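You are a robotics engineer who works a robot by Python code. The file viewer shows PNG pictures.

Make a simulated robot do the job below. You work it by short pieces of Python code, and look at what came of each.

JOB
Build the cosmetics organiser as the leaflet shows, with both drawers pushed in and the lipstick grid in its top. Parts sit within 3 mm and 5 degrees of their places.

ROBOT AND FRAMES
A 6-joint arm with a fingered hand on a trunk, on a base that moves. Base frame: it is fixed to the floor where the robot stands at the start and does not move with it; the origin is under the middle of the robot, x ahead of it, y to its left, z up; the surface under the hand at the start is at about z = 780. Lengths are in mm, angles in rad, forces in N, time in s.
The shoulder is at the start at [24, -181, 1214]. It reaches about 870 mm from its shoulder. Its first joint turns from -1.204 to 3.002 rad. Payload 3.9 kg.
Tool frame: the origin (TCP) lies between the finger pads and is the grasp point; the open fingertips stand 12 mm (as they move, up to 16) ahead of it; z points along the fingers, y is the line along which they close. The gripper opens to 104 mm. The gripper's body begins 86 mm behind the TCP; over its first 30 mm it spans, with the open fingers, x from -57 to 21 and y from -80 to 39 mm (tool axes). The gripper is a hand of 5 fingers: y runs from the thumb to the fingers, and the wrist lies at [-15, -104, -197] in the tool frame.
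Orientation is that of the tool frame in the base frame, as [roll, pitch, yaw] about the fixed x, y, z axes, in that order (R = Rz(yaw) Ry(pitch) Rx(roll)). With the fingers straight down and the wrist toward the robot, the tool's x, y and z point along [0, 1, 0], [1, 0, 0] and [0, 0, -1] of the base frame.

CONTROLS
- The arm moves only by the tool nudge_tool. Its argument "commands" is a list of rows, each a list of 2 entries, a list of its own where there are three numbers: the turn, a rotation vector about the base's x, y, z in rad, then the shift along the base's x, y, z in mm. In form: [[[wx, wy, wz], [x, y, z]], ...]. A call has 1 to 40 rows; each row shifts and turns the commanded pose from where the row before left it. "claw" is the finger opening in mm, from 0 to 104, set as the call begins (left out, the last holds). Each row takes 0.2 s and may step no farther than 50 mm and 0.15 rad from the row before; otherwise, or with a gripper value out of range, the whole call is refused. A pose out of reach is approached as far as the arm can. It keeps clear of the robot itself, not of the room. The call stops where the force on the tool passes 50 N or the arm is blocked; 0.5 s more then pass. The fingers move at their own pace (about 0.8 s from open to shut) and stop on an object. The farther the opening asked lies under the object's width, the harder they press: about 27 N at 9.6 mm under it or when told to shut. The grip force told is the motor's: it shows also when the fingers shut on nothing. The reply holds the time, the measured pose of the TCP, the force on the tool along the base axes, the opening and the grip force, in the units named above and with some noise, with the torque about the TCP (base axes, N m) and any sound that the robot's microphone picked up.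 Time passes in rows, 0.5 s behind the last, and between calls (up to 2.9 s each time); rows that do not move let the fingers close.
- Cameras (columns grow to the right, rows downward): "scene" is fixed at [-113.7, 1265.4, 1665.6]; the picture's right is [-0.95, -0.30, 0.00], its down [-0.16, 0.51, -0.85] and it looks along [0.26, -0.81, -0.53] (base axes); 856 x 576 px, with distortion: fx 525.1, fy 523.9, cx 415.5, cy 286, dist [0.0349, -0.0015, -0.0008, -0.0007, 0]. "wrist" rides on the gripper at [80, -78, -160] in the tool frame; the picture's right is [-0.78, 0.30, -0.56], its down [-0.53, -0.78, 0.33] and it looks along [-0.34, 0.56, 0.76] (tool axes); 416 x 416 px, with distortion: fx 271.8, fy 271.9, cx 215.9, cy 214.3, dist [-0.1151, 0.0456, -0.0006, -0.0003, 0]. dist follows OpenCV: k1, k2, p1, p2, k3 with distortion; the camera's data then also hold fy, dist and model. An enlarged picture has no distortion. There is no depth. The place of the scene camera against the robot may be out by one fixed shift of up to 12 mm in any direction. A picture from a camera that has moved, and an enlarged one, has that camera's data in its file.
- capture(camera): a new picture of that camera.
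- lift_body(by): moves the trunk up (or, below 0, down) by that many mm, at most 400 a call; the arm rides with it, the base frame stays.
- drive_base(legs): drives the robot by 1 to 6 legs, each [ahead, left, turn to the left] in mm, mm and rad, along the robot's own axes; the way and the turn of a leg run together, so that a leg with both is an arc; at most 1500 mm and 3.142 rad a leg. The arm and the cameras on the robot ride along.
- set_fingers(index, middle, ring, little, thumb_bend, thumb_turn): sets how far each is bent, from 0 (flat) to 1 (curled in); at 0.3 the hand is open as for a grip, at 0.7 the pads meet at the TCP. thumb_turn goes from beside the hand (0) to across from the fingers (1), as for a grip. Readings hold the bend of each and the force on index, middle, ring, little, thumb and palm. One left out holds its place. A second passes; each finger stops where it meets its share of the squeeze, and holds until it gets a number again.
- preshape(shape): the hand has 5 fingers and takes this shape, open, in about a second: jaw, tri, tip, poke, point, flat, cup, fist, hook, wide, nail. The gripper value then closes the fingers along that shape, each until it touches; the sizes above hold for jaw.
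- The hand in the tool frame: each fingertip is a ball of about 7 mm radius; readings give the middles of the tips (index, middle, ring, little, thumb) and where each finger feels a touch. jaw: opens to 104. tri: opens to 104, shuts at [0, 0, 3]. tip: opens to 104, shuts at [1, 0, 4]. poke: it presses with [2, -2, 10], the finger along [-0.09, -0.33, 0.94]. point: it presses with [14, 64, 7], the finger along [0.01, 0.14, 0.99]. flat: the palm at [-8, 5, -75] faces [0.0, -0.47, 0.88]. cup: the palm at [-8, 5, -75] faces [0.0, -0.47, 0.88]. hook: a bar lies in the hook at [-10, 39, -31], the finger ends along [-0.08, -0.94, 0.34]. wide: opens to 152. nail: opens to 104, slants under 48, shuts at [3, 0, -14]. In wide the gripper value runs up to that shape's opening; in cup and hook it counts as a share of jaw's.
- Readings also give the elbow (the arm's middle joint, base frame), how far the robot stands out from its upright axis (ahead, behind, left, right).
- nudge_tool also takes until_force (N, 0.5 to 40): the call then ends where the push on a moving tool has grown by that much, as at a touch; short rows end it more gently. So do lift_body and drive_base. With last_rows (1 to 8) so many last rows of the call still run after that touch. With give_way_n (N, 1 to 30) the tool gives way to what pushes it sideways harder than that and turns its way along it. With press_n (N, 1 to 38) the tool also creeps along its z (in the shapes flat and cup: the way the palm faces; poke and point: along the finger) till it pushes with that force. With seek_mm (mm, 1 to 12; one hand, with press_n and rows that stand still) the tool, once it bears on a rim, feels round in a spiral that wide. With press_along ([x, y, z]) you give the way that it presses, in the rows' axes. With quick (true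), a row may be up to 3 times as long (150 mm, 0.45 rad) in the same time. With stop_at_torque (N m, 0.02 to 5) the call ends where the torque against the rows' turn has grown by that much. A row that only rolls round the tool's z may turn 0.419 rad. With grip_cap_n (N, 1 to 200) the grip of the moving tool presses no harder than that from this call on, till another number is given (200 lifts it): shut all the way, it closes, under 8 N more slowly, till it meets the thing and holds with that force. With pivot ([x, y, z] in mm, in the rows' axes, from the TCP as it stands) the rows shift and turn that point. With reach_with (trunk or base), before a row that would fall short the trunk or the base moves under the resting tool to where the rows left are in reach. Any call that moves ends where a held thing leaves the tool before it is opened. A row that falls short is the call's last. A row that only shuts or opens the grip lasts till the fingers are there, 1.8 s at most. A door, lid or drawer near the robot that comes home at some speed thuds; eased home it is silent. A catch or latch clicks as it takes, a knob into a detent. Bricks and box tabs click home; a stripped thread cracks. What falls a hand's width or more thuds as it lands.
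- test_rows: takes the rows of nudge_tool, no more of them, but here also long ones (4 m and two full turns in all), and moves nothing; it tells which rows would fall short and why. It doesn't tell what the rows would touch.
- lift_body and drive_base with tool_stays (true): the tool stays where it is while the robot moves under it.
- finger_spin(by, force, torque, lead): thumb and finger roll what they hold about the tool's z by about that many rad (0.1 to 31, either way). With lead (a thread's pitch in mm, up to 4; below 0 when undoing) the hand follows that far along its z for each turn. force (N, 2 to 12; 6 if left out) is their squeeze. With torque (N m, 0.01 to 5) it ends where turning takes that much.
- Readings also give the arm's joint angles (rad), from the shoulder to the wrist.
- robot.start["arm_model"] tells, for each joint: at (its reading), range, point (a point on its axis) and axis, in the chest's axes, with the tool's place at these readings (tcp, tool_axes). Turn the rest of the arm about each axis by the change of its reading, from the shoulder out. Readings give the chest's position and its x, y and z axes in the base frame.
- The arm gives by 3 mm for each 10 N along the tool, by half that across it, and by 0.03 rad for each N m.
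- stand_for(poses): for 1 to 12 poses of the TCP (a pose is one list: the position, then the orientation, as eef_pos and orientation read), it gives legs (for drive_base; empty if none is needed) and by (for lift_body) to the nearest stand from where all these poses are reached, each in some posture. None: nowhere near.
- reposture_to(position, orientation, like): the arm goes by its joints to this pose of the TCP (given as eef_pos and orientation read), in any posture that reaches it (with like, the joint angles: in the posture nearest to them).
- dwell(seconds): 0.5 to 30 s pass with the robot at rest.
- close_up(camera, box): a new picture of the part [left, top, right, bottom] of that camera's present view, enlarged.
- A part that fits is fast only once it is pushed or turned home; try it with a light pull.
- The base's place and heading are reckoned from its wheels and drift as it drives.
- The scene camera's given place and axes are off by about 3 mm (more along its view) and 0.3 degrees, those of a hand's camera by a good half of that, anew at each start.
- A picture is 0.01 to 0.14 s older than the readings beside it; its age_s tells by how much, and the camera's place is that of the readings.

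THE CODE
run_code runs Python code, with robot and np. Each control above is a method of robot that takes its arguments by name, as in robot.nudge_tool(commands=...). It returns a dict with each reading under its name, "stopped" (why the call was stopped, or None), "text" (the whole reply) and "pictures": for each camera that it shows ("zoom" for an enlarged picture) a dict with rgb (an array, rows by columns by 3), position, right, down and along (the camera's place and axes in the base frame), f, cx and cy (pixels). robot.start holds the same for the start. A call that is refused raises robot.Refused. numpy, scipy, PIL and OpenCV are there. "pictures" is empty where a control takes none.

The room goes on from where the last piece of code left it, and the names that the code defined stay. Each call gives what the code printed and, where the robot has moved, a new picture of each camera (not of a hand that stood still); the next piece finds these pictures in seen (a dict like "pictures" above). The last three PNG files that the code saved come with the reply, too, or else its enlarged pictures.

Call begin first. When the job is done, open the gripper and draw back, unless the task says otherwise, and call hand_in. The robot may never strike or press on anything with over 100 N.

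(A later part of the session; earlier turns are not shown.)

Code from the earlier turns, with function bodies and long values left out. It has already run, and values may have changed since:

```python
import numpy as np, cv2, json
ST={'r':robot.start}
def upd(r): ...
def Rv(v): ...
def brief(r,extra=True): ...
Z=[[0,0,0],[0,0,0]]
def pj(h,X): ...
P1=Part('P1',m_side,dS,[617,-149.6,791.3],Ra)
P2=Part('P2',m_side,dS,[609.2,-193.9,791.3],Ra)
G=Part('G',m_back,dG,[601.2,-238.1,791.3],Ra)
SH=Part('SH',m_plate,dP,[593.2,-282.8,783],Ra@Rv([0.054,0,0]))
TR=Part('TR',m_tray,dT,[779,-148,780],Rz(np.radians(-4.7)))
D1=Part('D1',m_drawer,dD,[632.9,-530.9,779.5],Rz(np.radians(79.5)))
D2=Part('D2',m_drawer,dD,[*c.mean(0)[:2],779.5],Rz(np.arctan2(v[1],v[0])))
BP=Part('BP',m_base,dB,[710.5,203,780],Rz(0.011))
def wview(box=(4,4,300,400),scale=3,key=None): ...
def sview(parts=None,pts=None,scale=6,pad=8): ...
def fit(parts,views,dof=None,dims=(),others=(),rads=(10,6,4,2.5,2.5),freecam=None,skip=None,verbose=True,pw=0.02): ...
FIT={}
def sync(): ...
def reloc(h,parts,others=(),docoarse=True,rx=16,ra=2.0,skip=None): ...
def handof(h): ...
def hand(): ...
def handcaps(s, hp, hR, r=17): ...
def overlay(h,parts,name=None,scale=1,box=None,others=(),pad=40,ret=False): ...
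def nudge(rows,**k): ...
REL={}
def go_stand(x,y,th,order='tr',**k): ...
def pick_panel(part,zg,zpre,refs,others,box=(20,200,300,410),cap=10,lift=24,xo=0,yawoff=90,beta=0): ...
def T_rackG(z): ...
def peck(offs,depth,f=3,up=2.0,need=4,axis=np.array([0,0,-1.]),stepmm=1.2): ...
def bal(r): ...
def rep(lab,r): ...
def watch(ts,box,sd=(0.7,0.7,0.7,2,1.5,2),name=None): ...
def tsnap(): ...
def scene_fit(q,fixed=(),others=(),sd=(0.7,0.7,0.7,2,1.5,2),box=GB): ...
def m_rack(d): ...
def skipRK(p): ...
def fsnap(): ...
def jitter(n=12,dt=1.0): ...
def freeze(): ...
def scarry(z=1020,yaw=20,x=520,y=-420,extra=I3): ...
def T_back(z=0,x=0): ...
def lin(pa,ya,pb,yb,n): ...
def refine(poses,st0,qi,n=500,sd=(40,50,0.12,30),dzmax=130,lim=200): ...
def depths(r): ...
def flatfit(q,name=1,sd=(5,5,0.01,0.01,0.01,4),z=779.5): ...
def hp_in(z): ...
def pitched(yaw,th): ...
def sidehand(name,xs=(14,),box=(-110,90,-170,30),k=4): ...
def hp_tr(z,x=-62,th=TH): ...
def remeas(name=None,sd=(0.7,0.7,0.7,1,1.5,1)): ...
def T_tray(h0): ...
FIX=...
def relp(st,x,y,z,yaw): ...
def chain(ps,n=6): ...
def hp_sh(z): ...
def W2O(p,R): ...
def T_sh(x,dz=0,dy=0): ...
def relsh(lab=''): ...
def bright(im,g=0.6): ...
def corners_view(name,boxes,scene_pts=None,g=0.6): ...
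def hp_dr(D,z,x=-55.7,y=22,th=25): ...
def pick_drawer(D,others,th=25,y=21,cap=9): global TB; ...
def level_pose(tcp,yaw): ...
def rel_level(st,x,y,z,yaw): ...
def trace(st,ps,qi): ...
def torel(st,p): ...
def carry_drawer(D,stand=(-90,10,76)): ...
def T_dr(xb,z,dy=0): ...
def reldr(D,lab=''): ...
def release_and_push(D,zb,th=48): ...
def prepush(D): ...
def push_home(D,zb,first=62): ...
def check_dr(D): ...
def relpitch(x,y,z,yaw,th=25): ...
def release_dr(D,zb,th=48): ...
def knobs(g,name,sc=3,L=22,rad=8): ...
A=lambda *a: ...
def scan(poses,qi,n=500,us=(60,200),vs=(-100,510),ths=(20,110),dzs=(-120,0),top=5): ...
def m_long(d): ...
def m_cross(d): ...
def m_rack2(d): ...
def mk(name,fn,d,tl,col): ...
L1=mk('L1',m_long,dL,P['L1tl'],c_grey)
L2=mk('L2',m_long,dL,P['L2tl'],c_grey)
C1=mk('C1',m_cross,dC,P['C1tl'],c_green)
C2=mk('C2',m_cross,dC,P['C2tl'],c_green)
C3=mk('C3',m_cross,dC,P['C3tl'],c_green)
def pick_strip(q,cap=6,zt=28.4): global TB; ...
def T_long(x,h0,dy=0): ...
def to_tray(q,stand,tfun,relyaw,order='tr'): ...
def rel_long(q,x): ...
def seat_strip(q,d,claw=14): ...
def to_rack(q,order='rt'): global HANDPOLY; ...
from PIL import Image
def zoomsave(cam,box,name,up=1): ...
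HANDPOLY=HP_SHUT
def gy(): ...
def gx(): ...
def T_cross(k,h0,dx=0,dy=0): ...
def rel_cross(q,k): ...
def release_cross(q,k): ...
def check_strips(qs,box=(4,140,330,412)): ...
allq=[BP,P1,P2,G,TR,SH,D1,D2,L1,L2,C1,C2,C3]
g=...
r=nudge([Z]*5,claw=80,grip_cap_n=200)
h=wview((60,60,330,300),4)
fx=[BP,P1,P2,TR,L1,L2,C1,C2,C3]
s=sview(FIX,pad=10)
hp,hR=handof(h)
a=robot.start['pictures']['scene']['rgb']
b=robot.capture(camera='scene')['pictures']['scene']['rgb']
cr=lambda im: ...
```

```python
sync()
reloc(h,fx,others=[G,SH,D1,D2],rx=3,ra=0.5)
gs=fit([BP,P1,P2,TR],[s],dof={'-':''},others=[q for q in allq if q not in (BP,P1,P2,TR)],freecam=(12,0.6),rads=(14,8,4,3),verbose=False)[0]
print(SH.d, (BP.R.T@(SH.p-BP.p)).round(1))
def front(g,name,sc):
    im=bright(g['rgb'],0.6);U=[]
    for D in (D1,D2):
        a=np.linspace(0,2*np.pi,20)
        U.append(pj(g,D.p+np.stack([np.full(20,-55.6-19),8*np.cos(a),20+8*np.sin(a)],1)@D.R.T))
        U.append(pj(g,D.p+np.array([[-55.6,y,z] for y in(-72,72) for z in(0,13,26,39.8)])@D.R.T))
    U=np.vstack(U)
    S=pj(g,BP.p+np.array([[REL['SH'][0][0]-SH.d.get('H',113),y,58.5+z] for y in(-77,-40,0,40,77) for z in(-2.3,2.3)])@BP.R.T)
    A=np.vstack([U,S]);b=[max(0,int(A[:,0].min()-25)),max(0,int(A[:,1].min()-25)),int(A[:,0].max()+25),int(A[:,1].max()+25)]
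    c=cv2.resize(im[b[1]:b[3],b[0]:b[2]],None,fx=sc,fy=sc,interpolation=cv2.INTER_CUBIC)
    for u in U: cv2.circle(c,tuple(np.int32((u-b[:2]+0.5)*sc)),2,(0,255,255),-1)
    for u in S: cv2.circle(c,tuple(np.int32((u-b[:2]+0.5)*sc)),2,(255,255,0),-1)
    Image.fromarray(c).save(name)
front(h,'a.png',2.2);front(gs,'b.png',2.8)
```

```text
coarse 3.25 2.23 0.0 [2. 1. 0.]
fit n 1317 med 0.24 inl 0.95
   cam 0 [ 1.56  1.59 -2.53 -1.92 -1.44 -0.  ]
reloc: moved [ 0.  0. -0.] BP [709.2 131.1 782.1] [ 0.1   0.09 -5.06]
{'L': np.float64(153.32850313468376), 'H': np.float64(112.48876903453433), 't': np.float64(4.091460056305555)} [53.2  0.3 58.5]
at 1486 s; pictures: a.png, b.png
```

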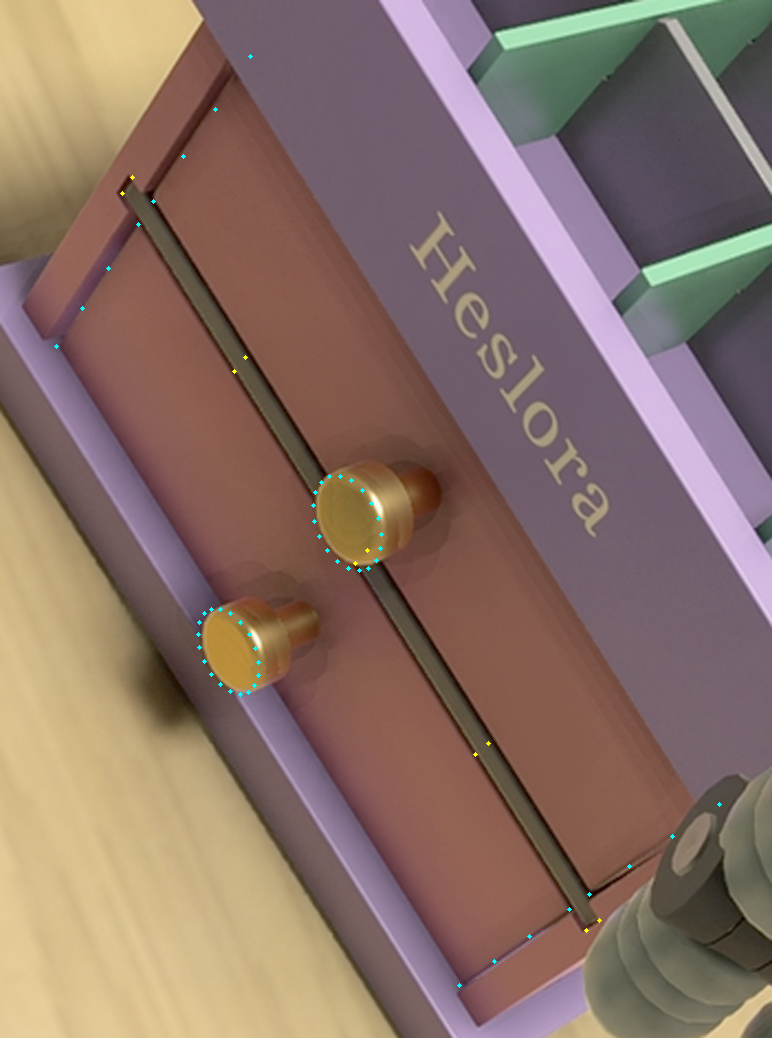

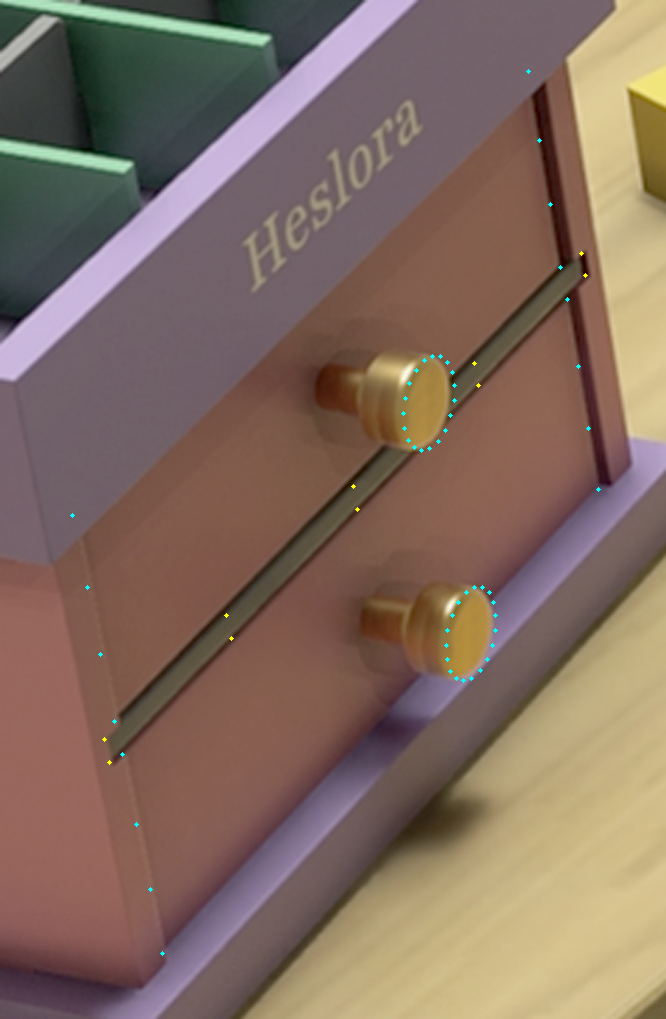

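Request:
hand_in()

```text
Handed in.
```

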